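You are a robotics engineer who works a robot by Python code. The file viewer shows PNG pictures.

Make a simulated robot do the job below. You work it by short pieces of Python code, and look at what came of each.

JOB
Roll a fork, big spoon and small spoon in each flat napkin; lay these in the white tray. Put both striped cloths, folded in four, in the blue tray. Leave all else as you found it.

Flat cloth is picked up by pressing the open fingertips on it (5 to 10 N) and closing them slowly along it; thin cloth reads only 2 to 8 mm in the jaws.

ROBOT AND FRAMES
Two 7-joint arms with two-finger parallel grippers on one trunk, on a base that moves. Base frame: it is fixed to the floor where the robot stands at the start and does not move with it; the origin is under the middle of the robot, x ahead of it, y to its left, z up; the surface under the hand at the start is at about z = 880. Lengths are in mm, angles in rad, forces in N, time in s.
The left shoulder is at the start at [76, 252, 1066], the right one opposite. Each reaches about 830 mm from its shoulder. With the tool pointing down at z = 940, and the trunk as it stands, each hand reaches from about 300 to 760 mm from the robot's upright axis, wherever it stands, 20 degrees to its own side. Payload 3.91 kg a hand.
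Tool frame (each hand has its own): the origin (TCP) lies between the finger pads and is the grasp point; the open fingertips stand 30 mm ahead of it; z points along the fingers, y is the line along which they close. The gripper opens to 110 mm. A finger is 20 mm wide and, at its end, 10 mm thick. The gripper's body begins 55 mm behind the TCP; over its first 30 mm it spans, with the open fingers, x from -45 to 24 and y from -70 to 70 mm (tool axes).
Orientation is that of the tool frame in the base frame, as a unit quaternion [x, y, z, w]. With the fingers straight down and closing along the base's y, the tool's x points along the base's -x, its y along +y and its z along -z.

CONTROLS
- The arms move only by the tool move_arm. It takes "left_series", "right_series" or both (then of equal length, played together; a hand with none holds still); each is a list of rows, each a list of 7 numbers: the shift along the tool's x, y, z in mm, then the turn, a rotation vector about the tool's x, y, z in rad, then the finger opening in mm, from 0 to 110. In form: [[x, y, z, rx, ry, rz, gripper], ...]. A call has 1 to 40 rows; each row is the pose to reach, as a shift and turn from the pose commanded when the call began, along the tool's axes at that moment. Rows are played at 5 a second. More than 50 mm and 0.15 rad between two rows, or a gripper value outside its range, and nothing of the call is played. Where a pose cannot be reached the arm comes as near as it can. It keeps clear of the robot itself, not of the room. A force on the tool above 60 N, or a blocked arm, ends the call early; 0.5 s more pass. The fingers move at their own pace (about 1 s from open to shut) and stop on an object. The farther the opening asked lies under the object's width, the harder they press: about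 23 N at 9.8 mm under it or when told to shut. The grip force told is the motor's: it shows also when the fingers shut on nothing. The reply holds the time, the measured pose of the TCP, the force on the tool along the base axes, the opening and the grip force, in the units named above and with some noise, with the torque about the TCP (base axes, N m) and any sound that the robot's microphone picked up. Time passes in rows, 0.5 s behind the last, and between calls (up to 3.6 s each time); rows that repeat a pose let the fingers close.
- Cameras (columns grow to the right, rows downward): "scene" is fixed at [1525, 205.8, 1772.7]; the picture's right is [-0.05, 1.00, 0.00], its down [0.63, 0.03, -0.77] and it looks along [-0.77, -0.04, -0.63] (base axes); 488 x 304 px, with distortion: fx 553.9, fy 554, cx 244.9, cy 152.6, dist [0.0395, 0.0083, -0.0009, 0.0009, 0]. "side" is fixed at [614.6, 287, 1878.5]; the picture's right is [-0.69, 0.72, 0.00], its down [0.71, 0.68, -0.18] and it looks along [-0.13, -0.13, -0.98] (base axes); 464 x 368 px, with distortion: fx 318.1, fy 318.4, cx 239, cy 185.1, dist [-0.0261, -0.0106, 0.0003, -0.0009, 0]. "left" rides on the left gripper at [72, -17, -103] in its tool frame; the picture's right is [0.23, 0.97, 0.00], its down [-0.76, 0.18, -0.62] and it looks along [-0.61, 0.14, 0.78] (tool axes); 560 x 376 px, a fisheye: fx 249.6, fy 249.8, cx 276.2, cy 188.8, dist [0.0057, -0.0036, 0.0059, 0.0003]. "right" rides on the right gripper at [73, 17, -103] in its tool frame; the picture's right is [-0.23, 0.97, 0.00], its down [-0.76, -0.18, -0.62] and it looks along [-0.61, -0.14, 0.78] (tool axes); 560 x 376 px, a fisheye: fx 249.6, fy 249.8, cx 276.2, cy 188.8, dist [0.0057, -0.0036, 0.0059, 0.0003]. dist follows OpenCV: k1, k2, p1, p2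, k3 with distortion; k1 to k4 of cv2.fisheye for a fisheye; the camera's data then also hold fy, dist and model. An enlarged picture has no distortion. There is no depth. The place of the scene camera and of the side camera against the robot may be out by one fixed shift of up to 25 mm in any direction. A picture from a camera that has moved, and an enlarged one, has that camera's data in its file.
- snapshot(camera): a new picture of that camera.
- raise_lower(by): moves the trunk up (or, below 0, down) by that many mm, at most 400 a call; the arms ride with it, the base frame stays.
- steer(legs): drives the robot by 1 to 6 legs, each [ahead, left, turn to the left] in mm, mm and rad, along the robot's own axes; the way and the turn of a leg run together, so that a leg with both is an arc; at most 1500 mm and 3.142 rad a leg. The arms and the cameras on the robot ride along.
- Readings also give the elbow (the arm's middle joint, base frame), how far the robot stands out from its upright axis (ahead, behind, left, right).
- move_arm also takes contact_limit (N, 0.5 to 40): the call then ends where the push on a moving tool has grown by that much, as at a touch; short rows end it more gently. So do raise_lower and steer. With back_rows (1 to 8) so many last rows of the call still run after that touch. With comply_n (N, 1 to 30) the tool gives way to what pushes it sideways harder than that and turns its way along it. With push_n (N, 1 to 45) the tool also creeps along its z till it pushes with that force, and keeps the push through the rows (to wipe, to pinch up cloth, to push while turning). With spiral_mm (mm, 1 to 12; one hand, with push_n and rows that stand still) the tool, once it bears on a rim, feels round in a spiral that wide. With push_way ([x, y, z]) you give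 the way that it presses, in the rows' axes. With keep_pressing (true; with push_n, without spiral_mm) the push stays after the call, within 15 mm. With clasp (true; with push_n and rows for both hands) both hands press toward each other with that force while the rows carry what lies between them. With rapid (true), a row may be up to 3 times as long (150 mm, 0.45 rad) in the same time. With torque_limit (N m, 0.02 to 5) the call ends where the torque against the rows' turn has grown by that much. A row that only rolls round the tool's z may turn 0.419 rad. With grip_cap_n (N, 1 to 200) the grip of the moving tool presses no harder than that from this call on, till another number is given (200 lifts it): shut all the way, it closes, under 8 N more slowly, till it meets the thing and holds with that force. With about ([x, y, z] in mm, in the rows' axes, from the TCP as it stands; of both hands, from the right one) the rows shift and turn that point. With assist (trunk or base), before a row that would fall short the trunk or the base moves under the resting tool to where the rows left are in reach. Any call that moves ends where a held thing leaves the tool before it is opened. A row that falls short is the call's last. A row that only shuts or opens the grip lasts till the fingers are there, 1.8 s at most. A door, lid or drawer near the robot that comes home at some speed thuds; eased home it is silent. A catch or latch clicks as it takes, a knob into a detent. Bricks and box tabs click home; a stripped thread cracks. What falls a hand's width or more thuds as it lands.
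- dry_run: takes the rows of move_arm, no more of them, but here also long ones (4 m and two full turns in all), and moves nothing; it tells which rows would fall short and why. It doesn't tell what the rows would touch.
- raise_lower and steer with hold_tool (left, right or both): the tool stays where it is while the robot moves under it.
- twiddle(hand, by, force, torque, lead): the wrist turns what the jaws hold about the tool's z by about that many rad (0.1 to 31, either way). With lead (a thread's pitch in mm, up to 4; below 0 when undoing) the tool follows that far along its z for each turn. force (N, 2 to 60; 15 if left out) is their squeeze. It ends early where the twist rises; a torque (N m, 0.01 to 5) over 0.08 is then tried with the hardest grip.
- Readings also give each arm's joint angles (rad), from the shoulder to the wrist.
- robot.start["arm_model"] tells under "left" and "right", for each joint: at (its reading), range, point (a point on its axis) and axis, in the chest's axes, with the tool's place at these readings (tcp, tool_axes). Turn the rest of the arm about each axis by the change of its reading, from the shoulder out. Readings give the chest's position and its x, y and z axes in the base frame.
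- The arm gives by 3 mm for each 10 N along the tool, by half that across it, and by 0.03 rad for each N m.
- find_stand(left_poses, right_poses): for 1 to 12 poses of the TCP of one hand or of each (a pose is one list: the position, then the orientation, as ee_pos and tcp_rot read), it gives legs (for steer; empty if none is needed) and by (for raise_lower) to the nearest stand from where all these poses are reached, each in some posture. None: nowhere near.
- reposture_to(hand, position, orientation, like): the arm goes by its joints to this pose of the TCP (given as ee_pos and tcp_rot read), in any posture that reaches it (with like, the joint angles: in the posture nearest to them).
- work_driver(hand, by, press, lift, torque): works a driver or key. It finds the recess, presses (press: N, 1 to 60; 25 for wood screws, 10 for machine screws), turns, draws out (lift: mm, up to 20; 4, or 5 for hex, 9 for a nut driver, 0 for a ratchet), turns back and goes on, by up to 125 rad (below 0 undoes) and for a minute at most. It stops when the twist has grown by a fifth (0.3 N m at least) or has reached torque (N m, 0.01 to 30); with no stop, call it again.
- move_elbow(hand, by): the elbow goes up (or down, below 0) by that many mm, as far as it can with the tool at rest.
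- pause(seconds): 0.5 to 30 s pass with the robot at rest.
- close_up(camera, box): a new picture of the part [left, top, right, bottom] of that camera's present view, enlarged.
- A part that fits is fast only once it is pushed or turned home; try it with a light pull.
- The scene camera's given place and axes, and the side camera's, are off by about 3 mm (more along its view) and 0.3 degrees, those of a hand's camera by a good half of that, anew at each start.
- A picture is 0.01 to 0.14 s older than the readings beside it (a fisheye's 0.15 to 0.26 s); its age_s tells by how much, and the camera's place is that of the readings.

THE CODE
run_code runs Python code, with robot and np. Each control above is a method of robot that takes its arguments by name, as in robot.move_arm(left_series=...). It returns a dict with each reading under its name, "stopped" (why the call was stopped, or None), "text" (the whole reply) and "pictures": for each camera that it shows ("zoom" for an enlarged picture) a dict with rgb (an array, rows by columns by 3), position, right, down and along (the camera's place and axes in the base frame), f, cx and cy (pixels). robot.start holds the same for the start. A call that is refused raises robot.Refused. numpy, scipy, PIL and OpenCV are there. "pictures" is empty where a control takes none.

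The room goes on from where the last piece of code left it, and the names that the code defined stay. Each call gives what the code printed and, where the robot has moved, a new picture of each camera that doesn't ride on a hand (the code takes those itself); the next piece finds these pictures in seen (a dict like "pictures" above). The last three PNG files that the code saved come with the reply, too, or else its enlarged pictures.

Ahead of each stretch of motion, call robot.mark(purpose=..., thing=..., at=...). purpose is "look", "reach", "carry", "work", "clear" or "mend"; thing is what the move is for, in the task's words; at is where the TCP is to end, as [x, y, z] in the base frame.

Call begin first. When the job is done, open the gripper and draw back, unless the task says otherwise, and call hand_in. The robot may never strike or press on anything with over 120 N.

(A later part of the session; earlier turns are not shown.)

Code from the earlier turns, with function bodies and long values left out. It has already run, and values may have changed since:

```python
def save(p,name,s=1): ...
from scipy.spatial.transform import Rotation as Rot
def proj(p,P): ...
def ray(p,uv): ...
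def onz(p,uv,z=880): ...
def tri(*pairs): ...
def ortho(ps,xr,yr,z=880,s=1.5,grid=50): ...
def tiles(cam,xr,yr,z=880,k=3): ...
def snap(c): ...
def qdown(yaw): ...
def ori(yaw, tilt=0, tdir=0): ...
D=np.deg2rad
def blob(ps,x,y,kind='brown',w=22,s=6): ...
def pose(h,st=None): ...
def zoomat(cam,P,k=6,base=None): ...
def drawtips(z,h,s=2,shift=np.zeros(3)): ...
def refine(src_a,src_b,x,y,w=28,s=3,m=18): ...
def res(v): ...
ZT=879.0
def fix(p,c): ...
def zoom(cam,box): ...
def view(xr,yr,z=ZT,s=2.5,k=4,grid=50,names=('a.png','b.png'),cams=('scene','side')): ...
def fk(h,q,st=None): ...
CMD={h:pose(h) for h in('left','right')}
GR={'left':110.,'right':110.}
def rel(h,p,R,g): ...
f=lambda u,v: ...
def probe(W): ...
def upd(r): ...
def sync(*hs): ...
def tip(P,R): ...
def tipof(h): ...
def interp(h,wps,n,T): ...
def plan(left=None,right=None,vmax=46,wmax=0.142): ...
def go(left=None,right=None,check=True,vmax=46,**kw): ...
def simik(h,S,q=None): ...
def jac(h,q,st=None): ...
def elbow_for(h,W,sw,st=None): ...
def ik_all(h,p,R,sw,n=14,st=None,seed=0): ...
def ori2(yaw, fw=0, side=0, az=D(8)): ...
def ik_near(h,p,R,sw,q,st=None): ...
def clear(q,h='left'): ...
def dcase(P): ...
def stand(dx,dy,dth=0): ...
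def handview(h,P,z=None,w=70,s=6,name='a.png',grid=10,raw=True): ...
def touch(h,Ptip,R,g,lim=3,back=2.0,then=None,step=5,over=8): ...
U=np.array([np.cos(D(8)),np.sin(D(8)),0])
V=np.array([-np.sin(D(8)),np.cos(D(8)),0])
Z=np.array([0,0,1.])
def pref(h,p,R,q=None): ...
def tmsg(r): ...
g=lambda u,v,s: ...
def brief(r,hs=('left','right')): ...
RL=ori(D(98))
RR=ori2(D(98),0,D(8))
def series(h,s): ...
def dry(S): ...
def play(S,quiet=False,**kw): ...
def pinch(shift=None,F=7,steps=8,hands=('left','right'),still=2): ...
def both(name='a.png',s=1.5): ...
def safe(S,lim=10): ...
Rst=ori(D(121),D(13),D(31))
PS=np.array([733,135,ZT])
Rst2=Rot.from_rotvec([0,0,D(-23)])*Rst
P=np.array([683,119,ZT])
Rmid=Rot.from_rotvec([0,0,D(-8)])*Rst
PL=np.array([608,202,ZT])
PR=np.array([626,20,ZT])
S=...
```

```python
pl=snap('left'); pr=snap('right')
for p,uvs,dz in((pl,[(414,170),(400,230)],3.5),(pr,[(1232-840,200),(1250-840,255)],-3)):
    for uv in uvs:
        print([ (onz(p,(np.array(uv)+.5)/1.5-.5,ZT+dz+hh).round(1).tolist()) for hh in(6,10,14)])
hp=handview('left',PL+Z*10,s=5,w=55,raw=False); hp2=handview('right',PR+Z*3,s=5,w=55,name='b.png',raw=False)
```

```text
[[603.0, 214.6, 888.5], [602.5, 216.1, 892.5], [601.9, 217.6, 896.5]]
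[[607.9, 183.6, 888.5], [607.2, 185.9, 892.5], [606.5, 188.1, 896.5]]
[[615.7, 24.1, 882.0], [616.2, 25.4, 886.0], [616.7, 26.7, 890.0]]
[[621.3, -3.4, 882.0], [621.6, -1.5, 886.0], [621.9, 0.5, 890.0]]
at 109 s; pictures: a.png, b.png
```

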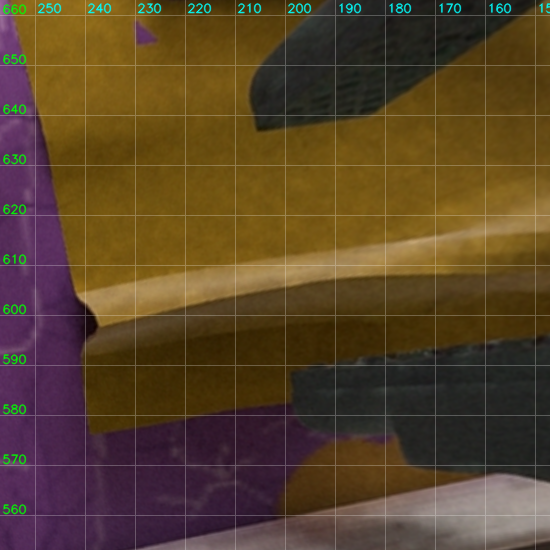

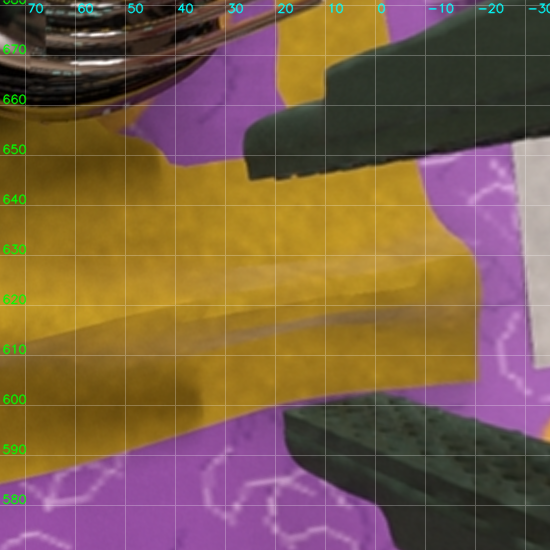

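```python
PL=np.array([606,202,ZT]); PR=np.array([620.5,20,ZT])
r=play(plan(left=[(4,tip(PL+Z*6,RL),RL,28)],right=[(4,tip(PR+Z*0,RR),RR,28)]))
robot.mark(purpose='work',thing='yellow napkin, near edge',at=tip(PL,RL).round().tolist())
S={h:[(CMD[h][0],CMD[h][1],g) for g in(28,14,0,0)] for h in('left','right')}
r=play(S,push_n=5.5)
for h in S: CMD[h]=(pose(h)[0],S[h][-1][1]); print(tipof(h).round(1))
both(); save(zoomat('scene',[660,110,ZT+20],k=3),'c.png',2)
```

```text
t 110.7 stopped: None
left [606.1, 201.4, 915.1] F [-0.4, -0.1, 0.0] grip 28.1 0.1 elbow [375.8, 400.9, 1153.8] q [1.94, 0.49, -1.71, 1.48, 1.55, -1.41, -0.62]
right [621.9, 15.3, 907.9] F [-0.3, -0.5, 7.0] grip 28.1 0.1 elbow [516.9, -277.0, 1208.3] q [2.14, 0.25, -2.04, 1.44, -1.28, 1.05, -0.46]
t 113.0 stopped: None
left [606.2, 201.5, 913.9] F [-0.9, 0.5, 6.4] grip 2.0 22.7 elbow [375.9, 401.0, 1152.0] q [1.94, 0.49, -1.7, 1.47, 1.55, -1.41, -0.62]
right [620.7, 15.8, 907.8] F [-0.8, -0.3, 5.1] grip 2.0 22.9 elbow [516.9, -277.0, 1208.3] q [2.14, 0.25, -2.04, 1.44, -1.29, 1.05, -0.45]
   MSG ['left_mean force', 'right_mean force']
[606.2 201.4 883.9]
[620.2  19.9 878.1]
at 113 s; pictures: scene, side, a.png, c.png
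```

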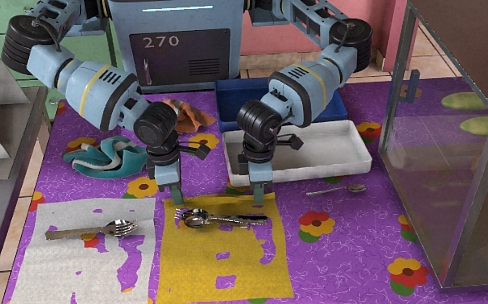

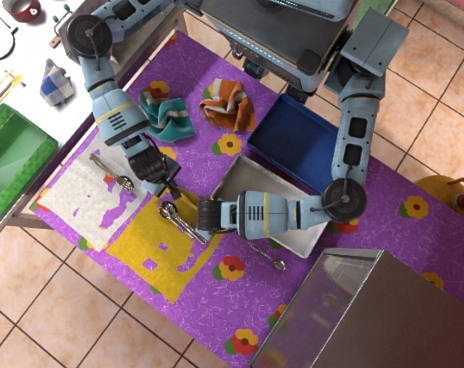

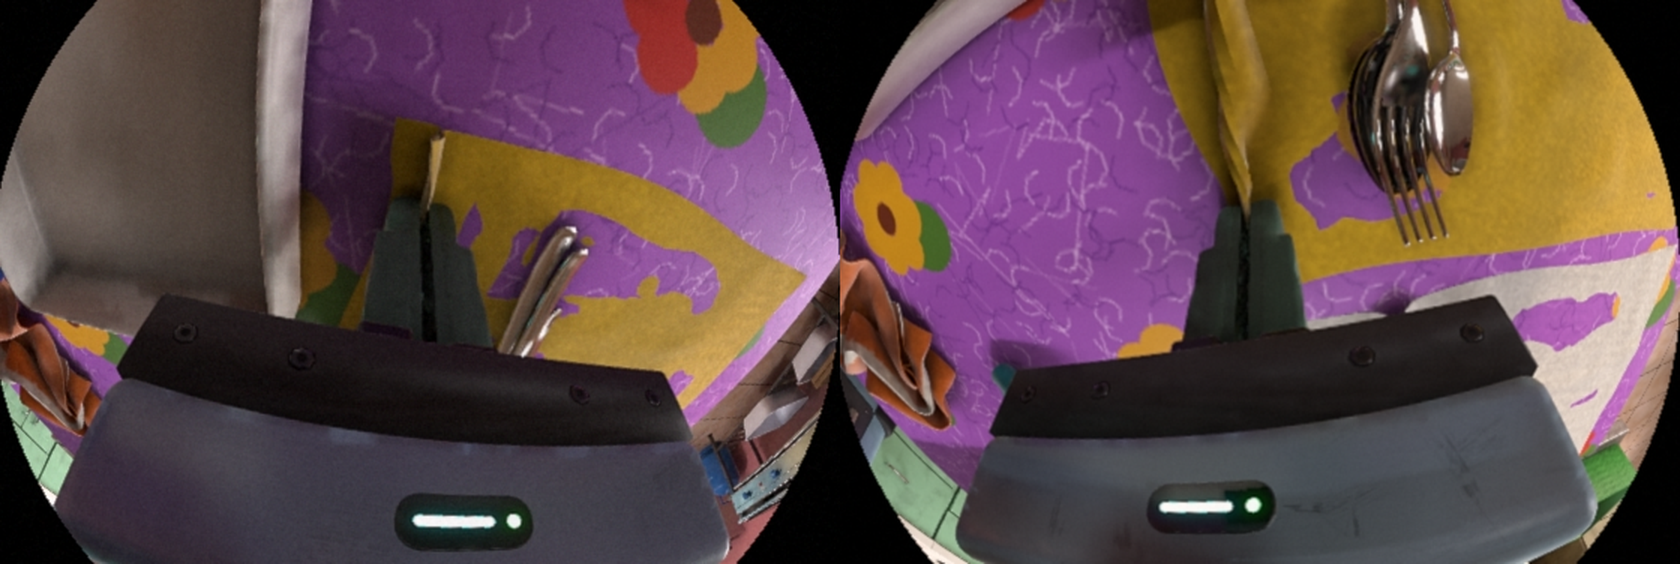

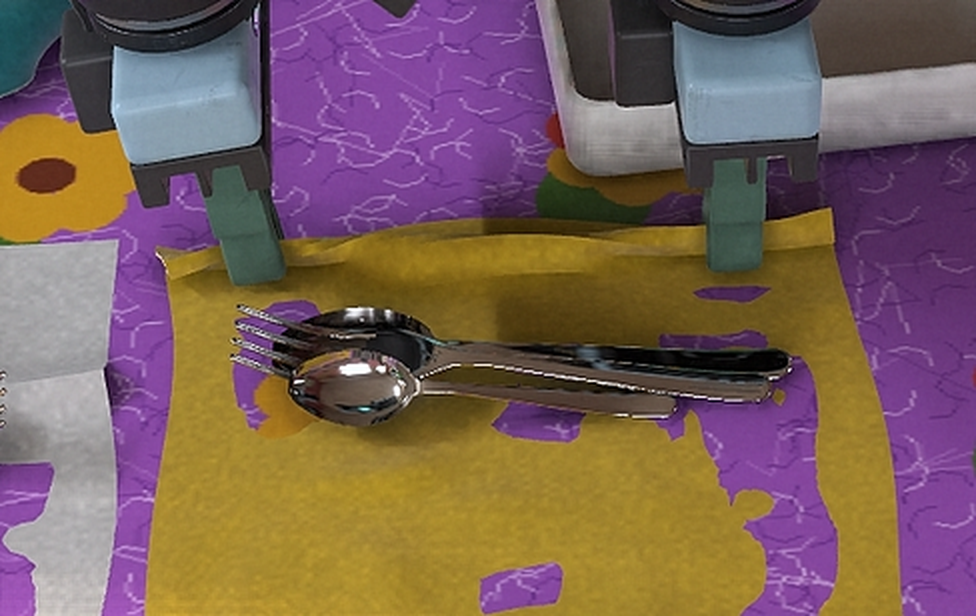

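```python
L0p=np.array([606,201.5,883.5]); R0p=np.array([620.3,20,878.])
def wp(t,P0,R,u,z,g,v=0): return (t,tip(P0+U*u+Z*z+V*v,R),R,g)
robot.mark(purpose='work',thing='yellow napkin: first turn over the cutlery',at=tip(L0p+U*42+Z*38,RL).round().tolist())
S=safe(plan(left=[wp(1.5,L0p,RL,-3,6,0),wp(5,L0p,RL,-21,14,0),wp(7.5,L0p,RL,-21,28,0),wp(10,L0p,RL,-4,40,0),wp(15,L0p,RL,40,38,0)],
            right=[wp(1.5,R0p,RR,-3,6,0),wp(5,R0p,RR,-26,14,0),wp(7.5,R0p,RR,-28,26,0),wp(10,R0p,RR,-14,40,0),wp(15,R0p,RR,26,41,0)]))
r=play(S)
both(); save(zoomat('scene',[660,110,ZT+20],k=3),'c.png',2); save(zoomat('side',[690,110,ZT+20],k=3),'b.png',2)
```

```text
case clearance 29
t 116.5 stopped: None
left [645.9, 207.6, 948.3] F [-0.1, -0.3, 0.2] grip 2.0 23.2 elbow [390.1, 378.9, 1166.9] q [1.98, 0.41, -1.67, 1.27, 1.61, -1.47, -0.75]
right [646.5, 19.2, 946.2] F [-0.2, 0.4, -0.1] grip 2.0 23.0 elbow [515.0, -271.9, 1218.1] q [2.16, 0.24, -1.97, 1.34, -1.23, 1.15, -0.54]
at 117 s; pictures: scene, side, a.png, c.png, b.png
```

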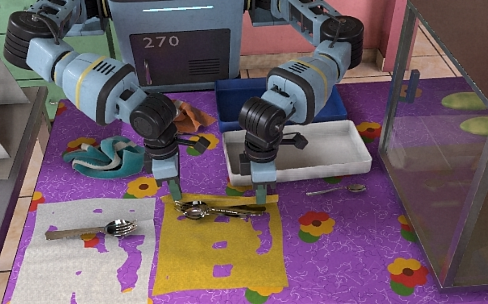

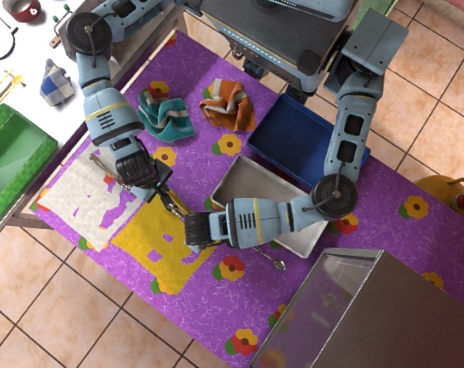

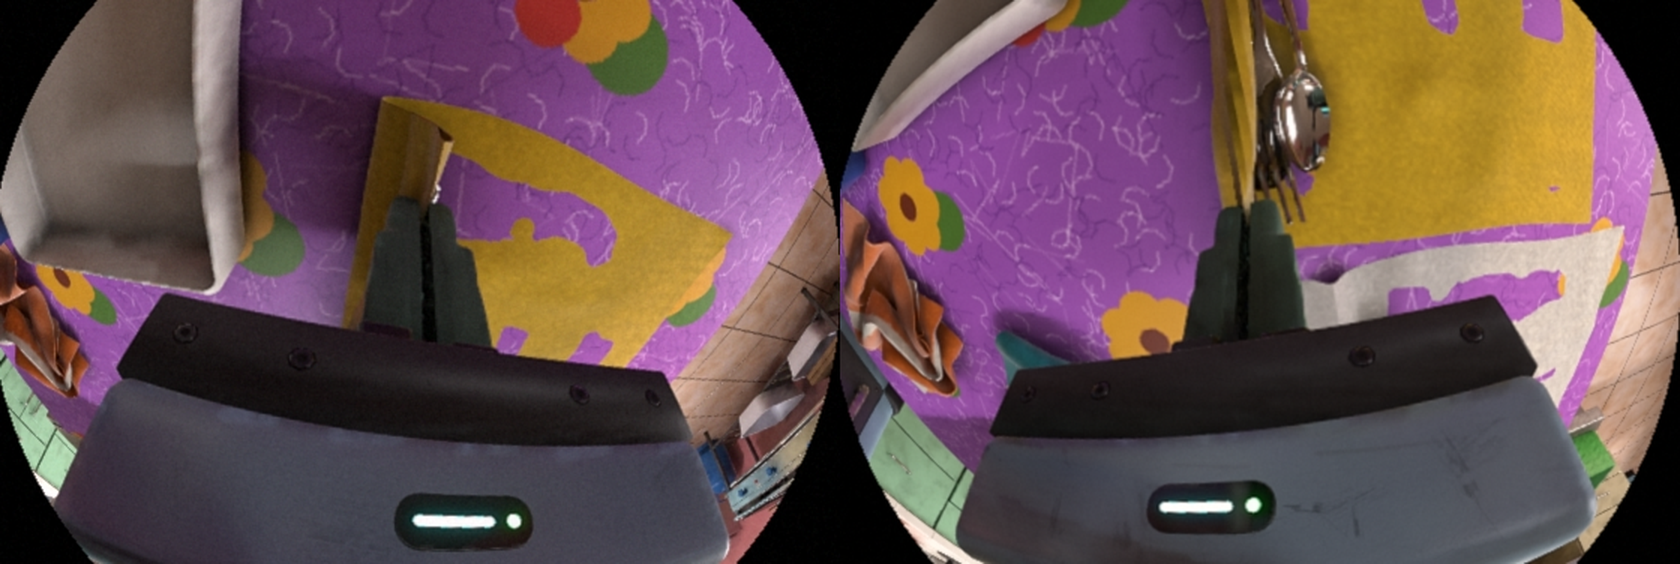

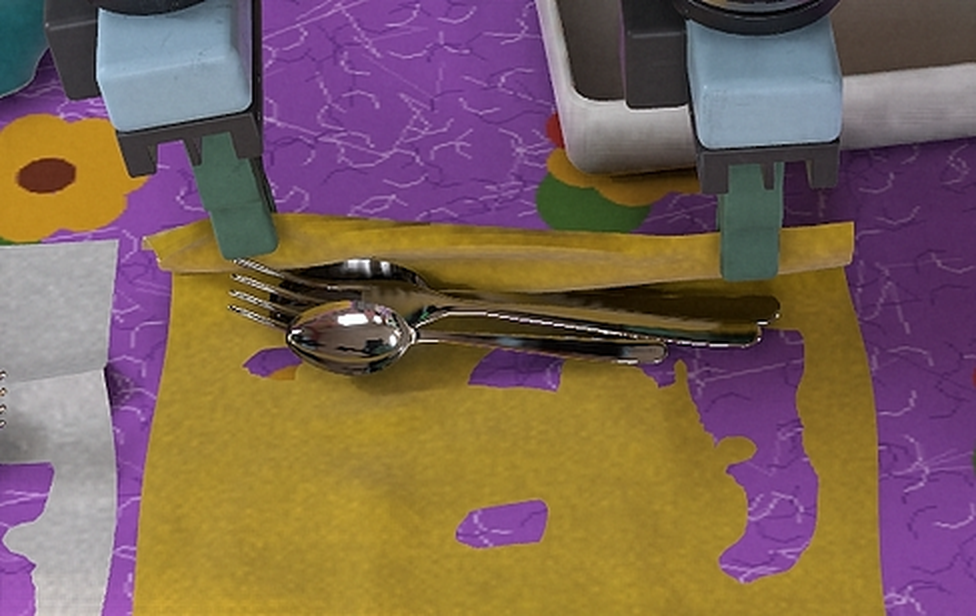

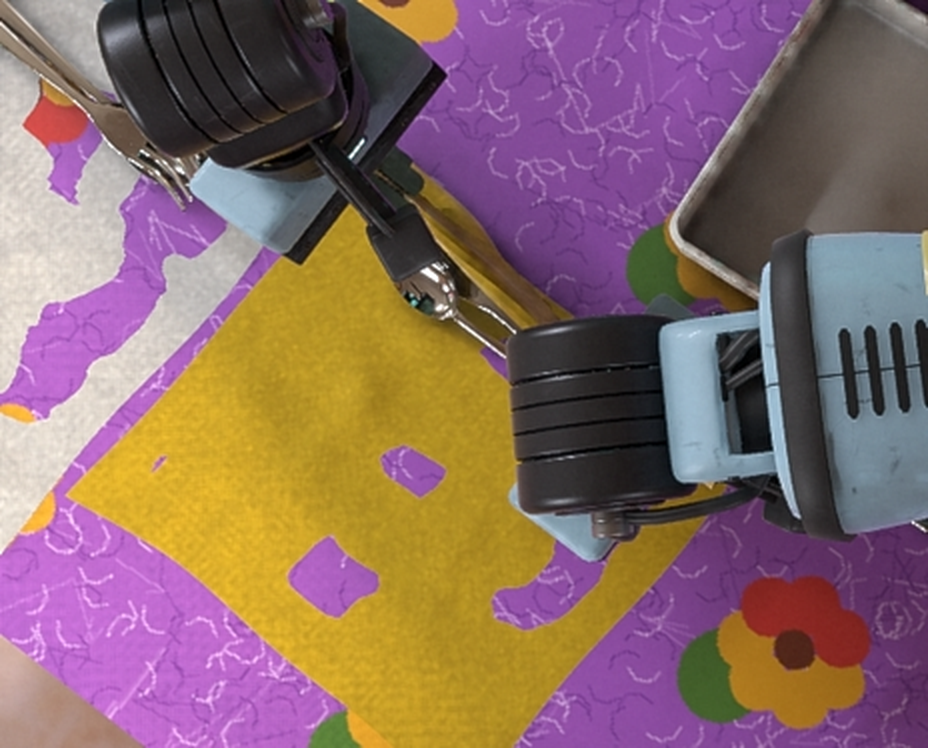

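```python
V8=view((560,900),(-50,300),s=2.8,k=5,grid=20,names=('a.png','b.png'))
pl=snap('left'); pr=snap('right')
save(np.hstack([zoomat('left',tipof('left')+V*10,k=2.5,base=pl)['rgb'],zoomat('right',tipof('right')+V*25,k=2.5,base=pr)['rgb']]),'c.png',1.4)
```

```text
at 117 s; pictures: a.png, b.png, c.png
```

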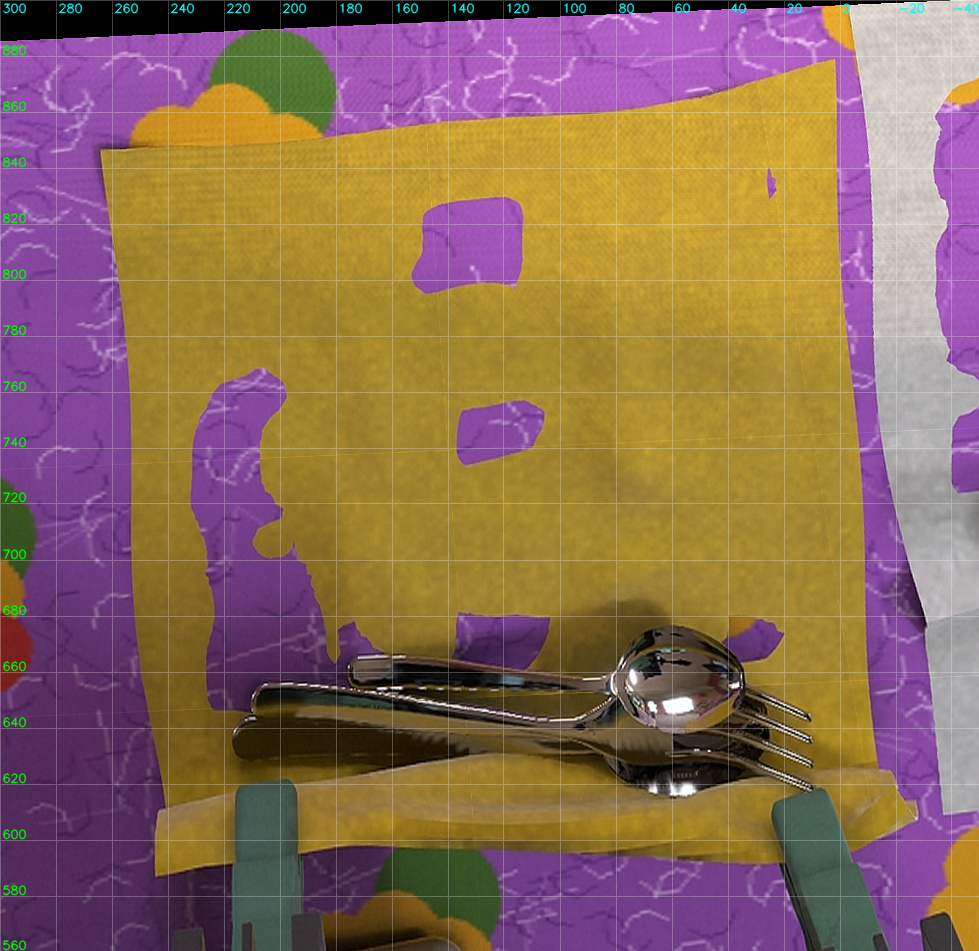

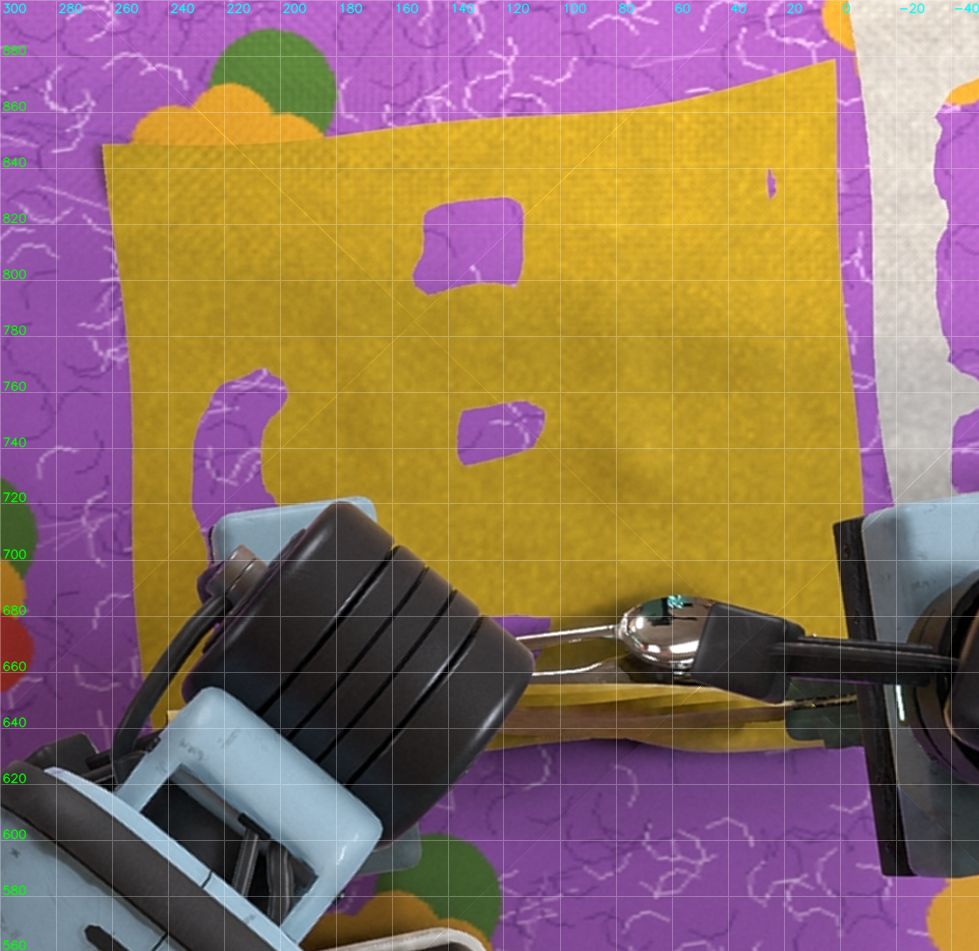

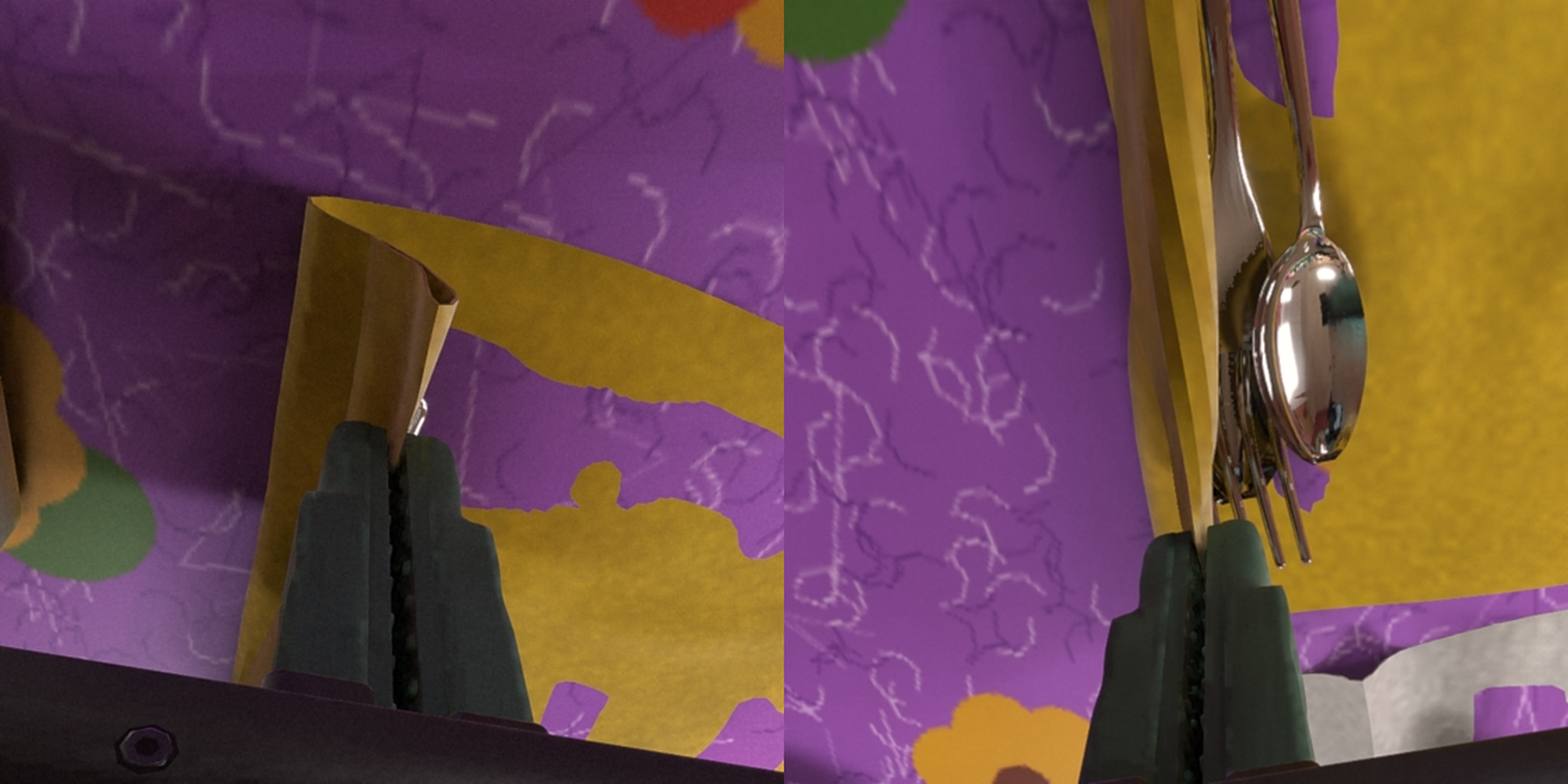

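```python
S=safe(plan(left=[wp(3,L0p,RL,58,30,0),wp(4.5,L0p,RL,64,26,14),wp(7,L0p,RL,84,22,44),wp(10,L0p,RL,104,22,46),wp(12.5,L0p,RL,108,50,46)],
            right=[wp(3,R0p,RR,44,39,0),wp(4.5,R0p,RR,51,37,14),wp(7,R0p,RR,72,34,44),wp(10,R0p,RR,96,32,46),wp(12.5,R0p,RR,100,58,46)]))
r=play(S)
V8=view((560,900),(-50,300),s=2.8,k=5,grid=20,names=('a.png',),cams=('scene',))
both('b.png')
```

```text
case clearance 51
t 119.6 stopped: None
left [712.7, 216.7, 960.4] F [-0.4, 0.0, 0.0] grip 44.8 0.1 elbow [418.1, 309.1, 1164.0] q [1.96, 0.19, -1.62, 0.76, 1.6, -1.52, -1.03]
right [720.6, 29.3, 963.2] F [0.5, 0.3, 0.1] grip 44.8 0.0 elbow [512.0, -217.0, 1194.9] q [2.08, 0.08, -1.9, 0.84, -1.17, 1.31, -0.83]
at 120 s; pictures: scene, side, a.png, b.png
```

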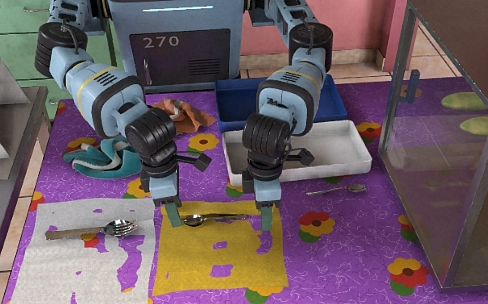

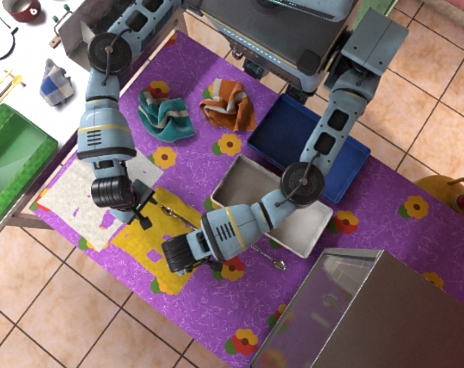

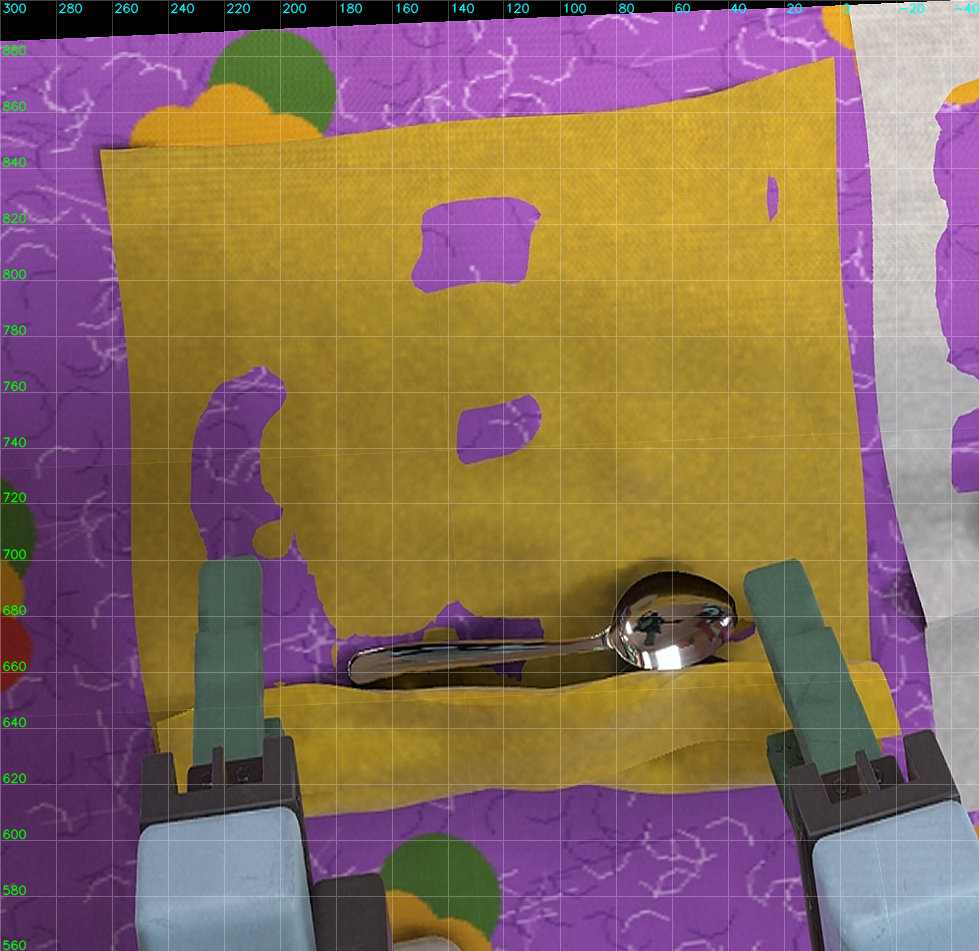

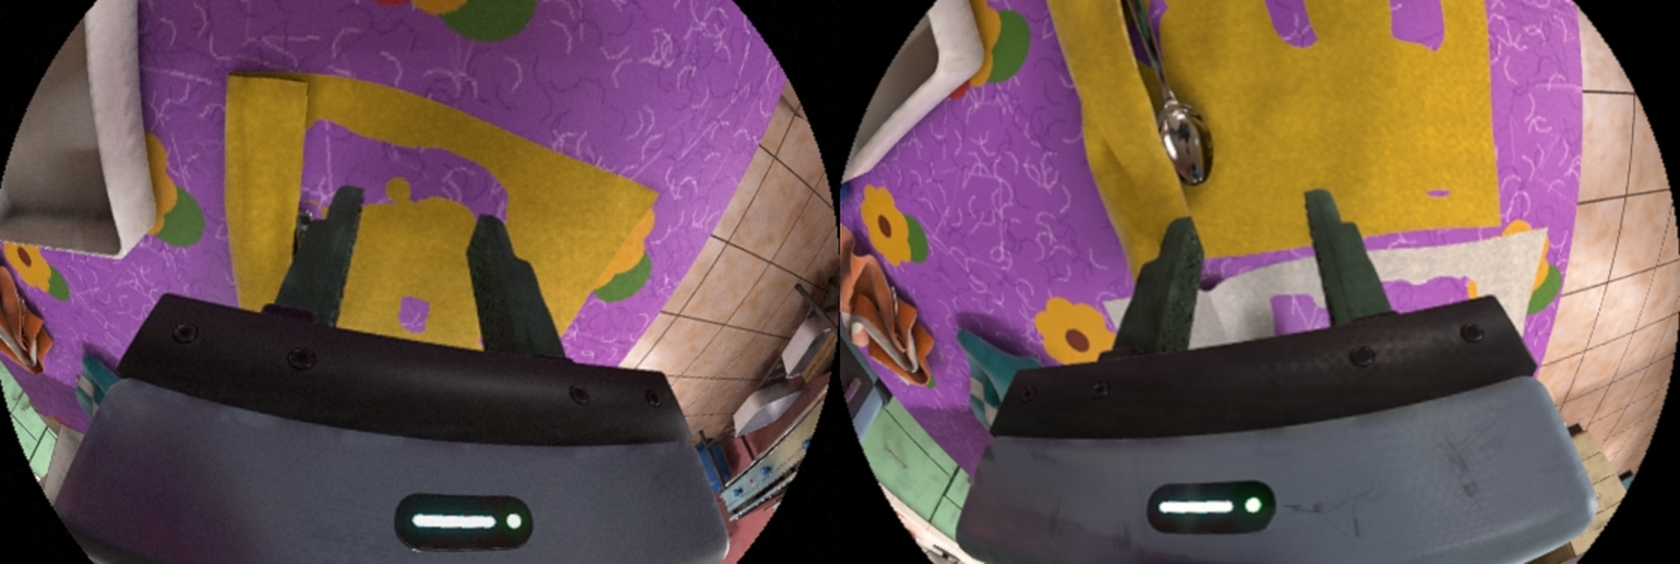

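```python
pl=snap('left'); pr=snap('right')
zl=zoomat('left',[635,215,ZT+8],k=3,base=pl); zr=zoomat('right',[660,50,ZT+15],k=2.5,base=pr)
save(np.hstack([zl['rgb'],zr['rgb']]),'a.png',1.5)
save(np.vstack([zoomat('scene',[645,185,ZT+10],k=6)['rgb'],zoomat('scene',[660,40,ZT+15],k=6)['rgb']]),'b.png',2)
V8=view((580,740),(-50,270),s=4,k=6,grid=20,z=ZT+10,names=('c.png',),cams=('side',))
```

```text
at 120 s; pictures: a.png, b.png, c.png
```

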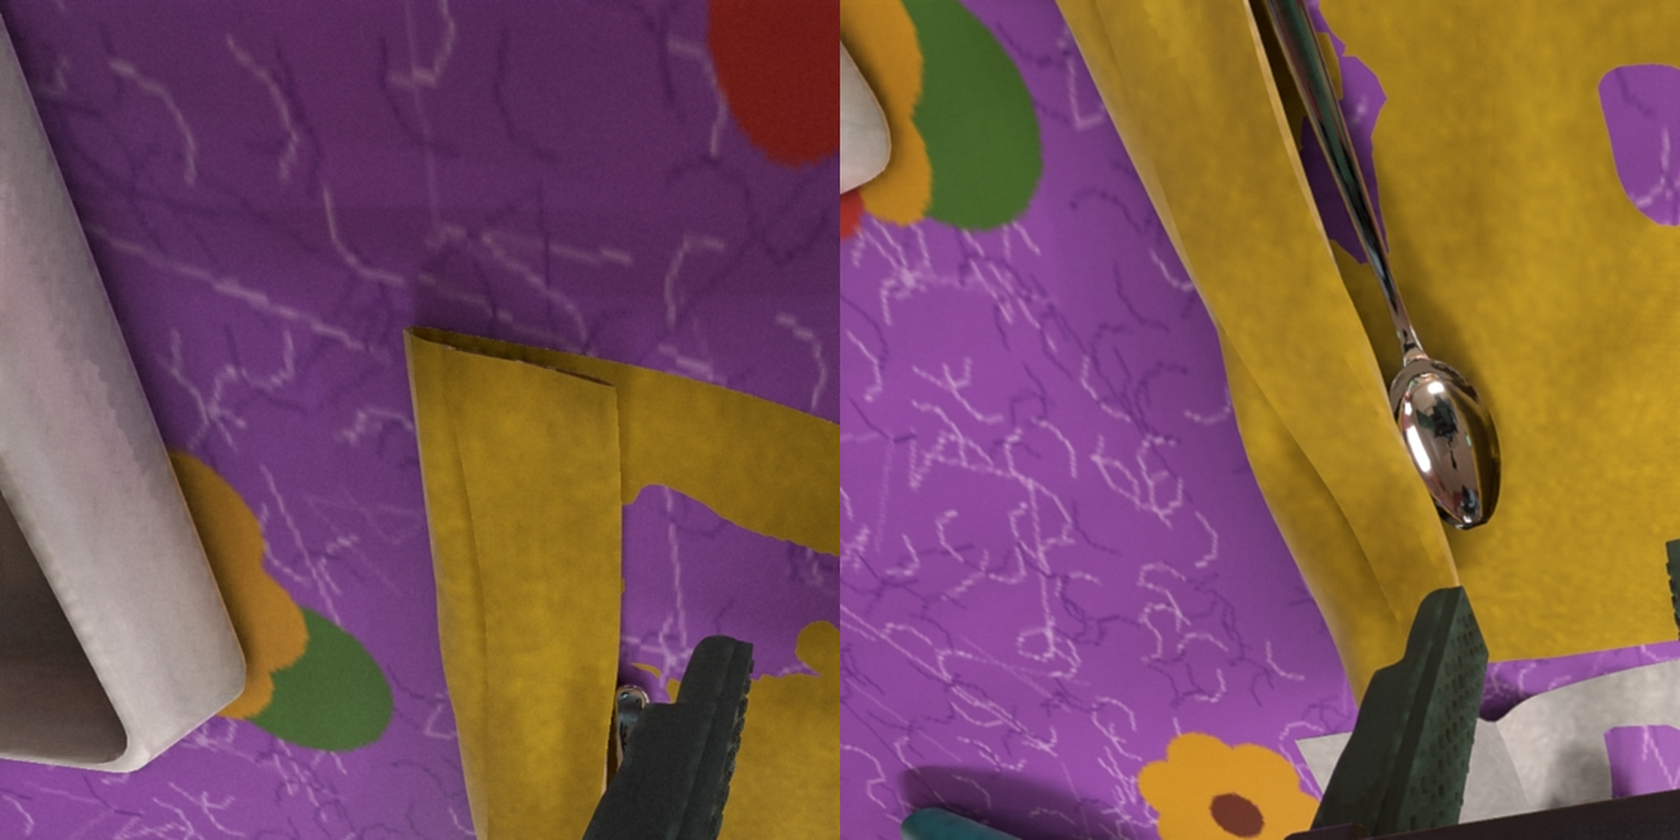

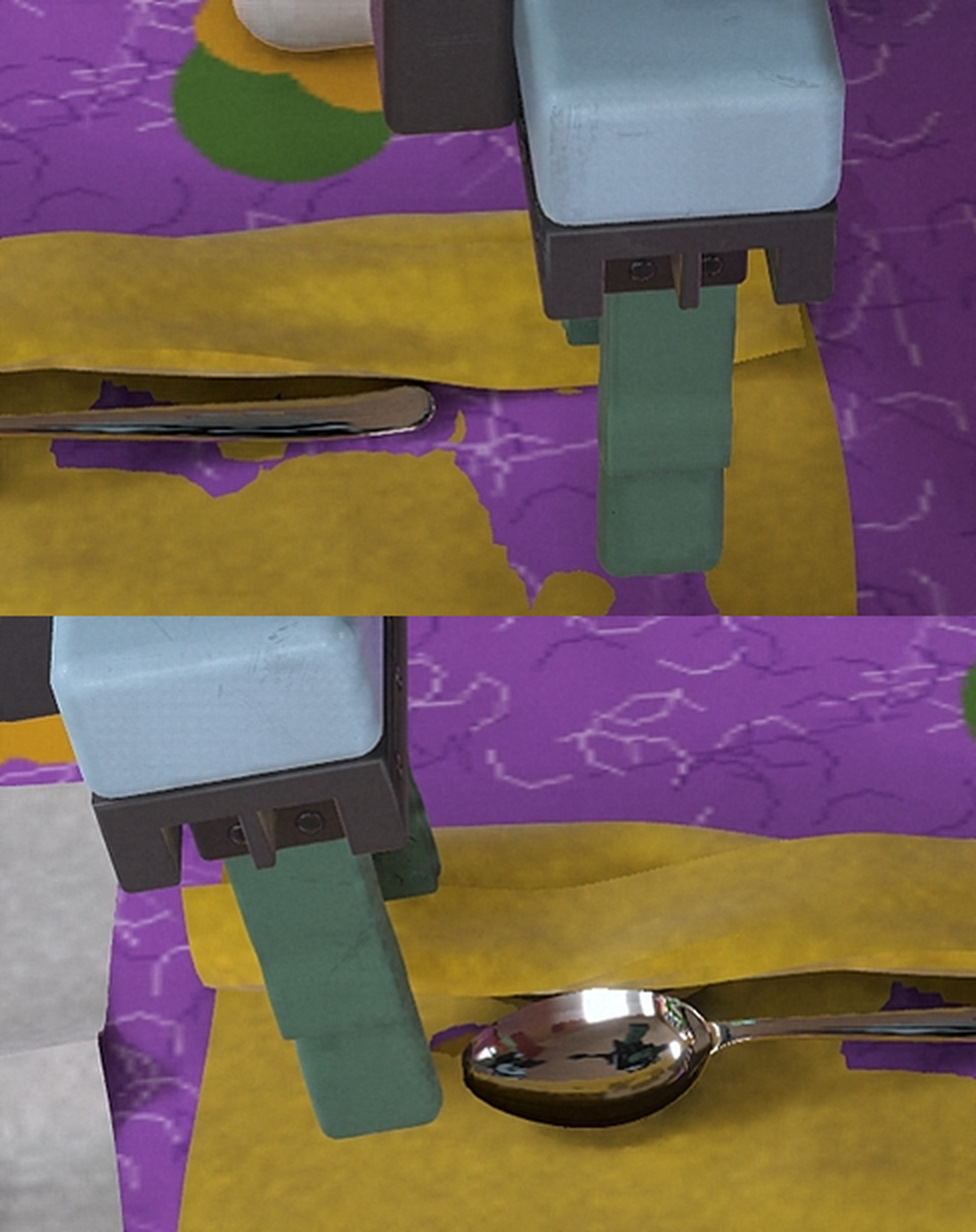

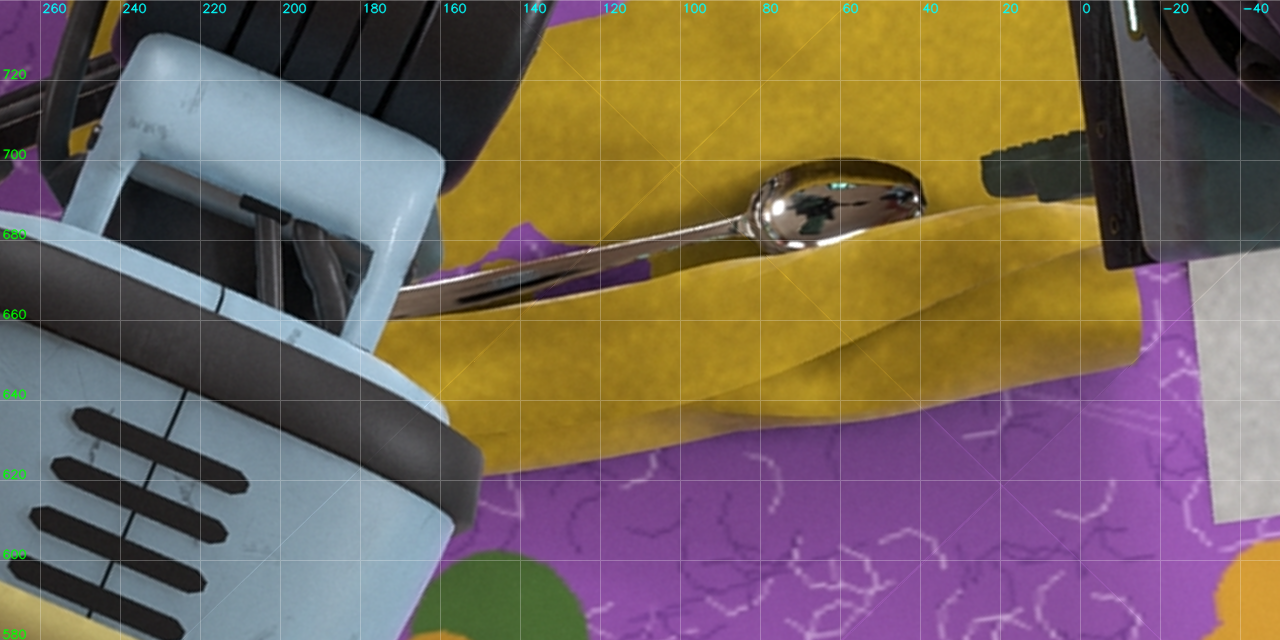

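```python
zs=zoomat('scene',[645,185,ZT+10],k=6)
for nm,uv in(('edge',(470,500)),('edge',(487,660)),('edge',(492,800)),('crest',(620,500)),('crest',(615,660)),('fold',(425,500)),('fold',(440,660))):
    print(nm,[onz(zl,g(*uv,1.5),ZT+3.5+hh).round(1).tolist() for hh in(3,8)])
for nm,uv in(('edge',(470,241)),('edge',(380,243)),('crest',(520,390)),('fold',(470,213))):
    print('scene',nm,[onz(zs,g(*uv,2),ZT+hh).round(1).tolist() for hh in(3,8)])
for nm,uv in(('edge',(1275-840,420)),('edge',(1335-840,500)),('crest',(1400-840,420)),('crest',(1440-840,530))):
    print('right',nm,[onz(zr,g(*uv,1.5),ZT-2+hh).round(1).tolist() for hh in(18,24)])
```

```text
edge [[620.2, 211.7, 885.5], [622.1, 213.8, 890.5]]
edge [[626.6, 171.6, 885.5], [628.3, 174.8, 890.5]]
edge [[631.2, 124.2, 885.5], [632.7, 128.7, 890.5]]
crest [[652.5, 224.2, 885.5], [653.4, 225.9, 890.5]]
crest [[658.2, 183.8, 885.5], [659.0, 186.7, 890.5]]
fold [[610.6, 208.0, 885.5], [612.7, 210.1, 890.5]]
fold [[615.0, 167.1, 885.5], [617.0, 170.4, 890.5]]
scene edge [[620.2, 180.7, 882.0], [625.3, 180.8, 887.0]]
scene edge [[621.4, 163.7, 882.0], [626.5, 164.0, 887.0]]
scene crest [[658.8, 191.4, 882.0], [663.7, 191.5, 887.0]]
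scene fold [[612.6, 180.4, 882.0], [617.7, 180.6, 887.0]]
right edge [[643.9, 71.7, 895.0], [646.8, 72.2, 901.0]]
right edge [[653.9, 50.6, 895.0], [656.4, 51.9, 901.0]]
right crest [[676.3, 69.0, 895.0], [678.0, 69.6, 901.0]]
right crest [[681.1, 40.3, 895.0], [682.6, 41.9, 901.0]]
at 120 s; pictures: 446_zoom.png
```

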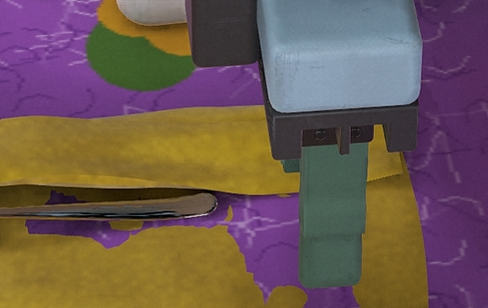

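```python
def low(R,g=0.):
    c=np.array([[a,b*(g/2+9),30] for a in(-9,9) for b in(-1,1)]); w=R.apply(c); k=w[:,2]<w[:,2].min()+0.8
    return w[k].mean(0)
RLd=ori2(D(98),D(20),D(-4)); RRd=ori2(D(98),D(20),D(18))
cl=np.array([634,192,ZT+4.5+7]); cr=np.array([659,58,ZT-2+22])
robot.mark(purpose='mend',thing='yellow napkin: folded-back hem',at=(cl+U*54-low(RLd)).round().tolist())
S=safe(plan(left=[(4,cl+Z*32+U*12-low(RLd),RLd,0),(7,cl+Z*5-low(RLd),RLd,0)],right=[(4,cr+Z*26+U*12-low(RRd),RRd,0),(7,cr+Z*5-low(RRd),RRd,0)]))
r=play(S)
both(); save(zoomat('scene',[660,110,ZT+20],k=3),'c.png',2)
```

```text
case clearance 27
t 121.4 stopped: None
left [633.1, 184.8, 924.8] F [-0.4, 0.0, 0.7] grip 0.0 18.2 elbow [366.1, 416.0, 1159.0] q [1.96, 0.55, -1.74, 1.67, 1.24, -1.18, -0.4]
right [657.7, 56.9, 933.9] F [-0.2, -0.1, -0.2] grip 0.0 18.0 elbow [513.9, -276.9, 1229.0] q [2.21, 0.25, -2.1, 1.54, -1.6, 0.72, -0.24]
at 122 s; pictures: scene, side, a.png, c.png
```

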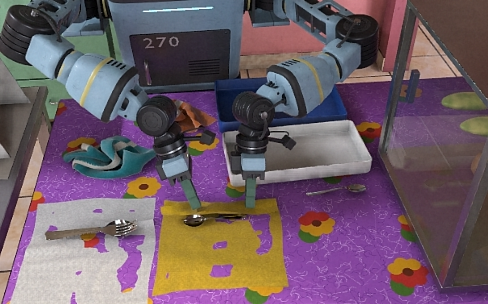

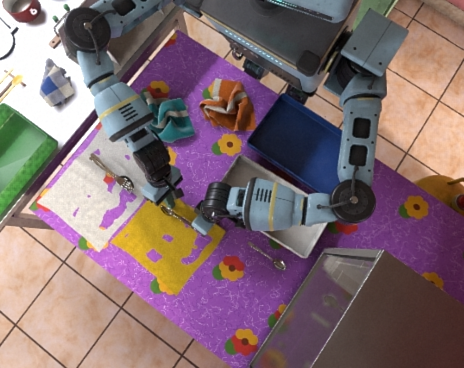

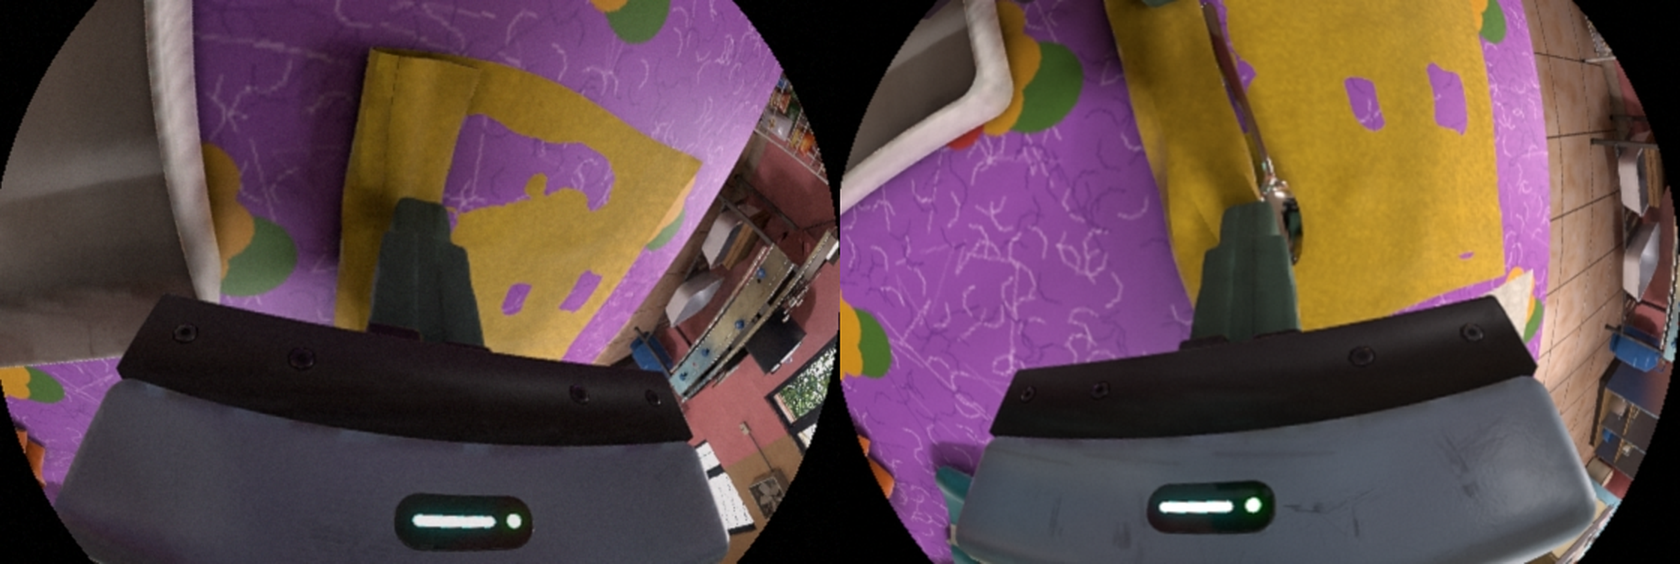

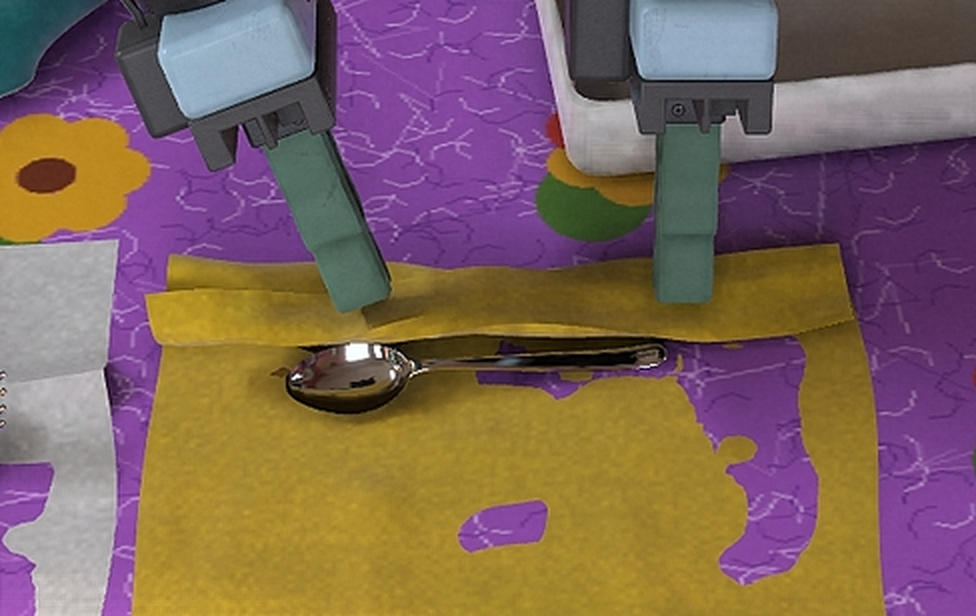

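```python
def stroke(d,F=2.0,n=14,still=2):
    S={}
    for h in d:
        p,R=CMD[h]; S[h]=[(p-Z*1.5*(k+1),R,GR[h]) for k in range(still)]; p=S[h][-1][0]
        S[h]+=[(p+np.asarray(d[h])*k/n,R,GR[h]) for k in range(1,n+1)]
    r=play(S,push_n=F)
    for h in S: CMD[h]=(pose(h)[0],S[h][-1][1]); print(h,(pose(h)[0]+low(CMD[h][1])).round(1))
    return r
r=stroke({'left':U*52-Z*3,'right':U*33-Z*4})
both(); save(zoomat('scene',[660,110,ZT+20],k=3),'c.png',2)
```

```text
t 125.2 stopped: None
left [684.2, 192.6, 919.5] F [-0.6, 0.1, 0.5] grip 0.0 18.0 elbow [383.0, 390.0, 1149.0] q [1.93, 0.45, -1.71, 1.41, 1.29, -1.15, -0.57]
right [694.5, 66.7, 914.2] F [0.0, -0.1, -0.5] grip 0.0 18.6 elbow [516.9, -257.9, 1199.0] q [2.12, 0.2, -2.06, 1.33, -1.52, 0.73, -0.41]
left [685.2 199.7 887.7]
right [696.6  67.7 881.7]
at 125 s; pictures: scene, side, a.png, c.png
```

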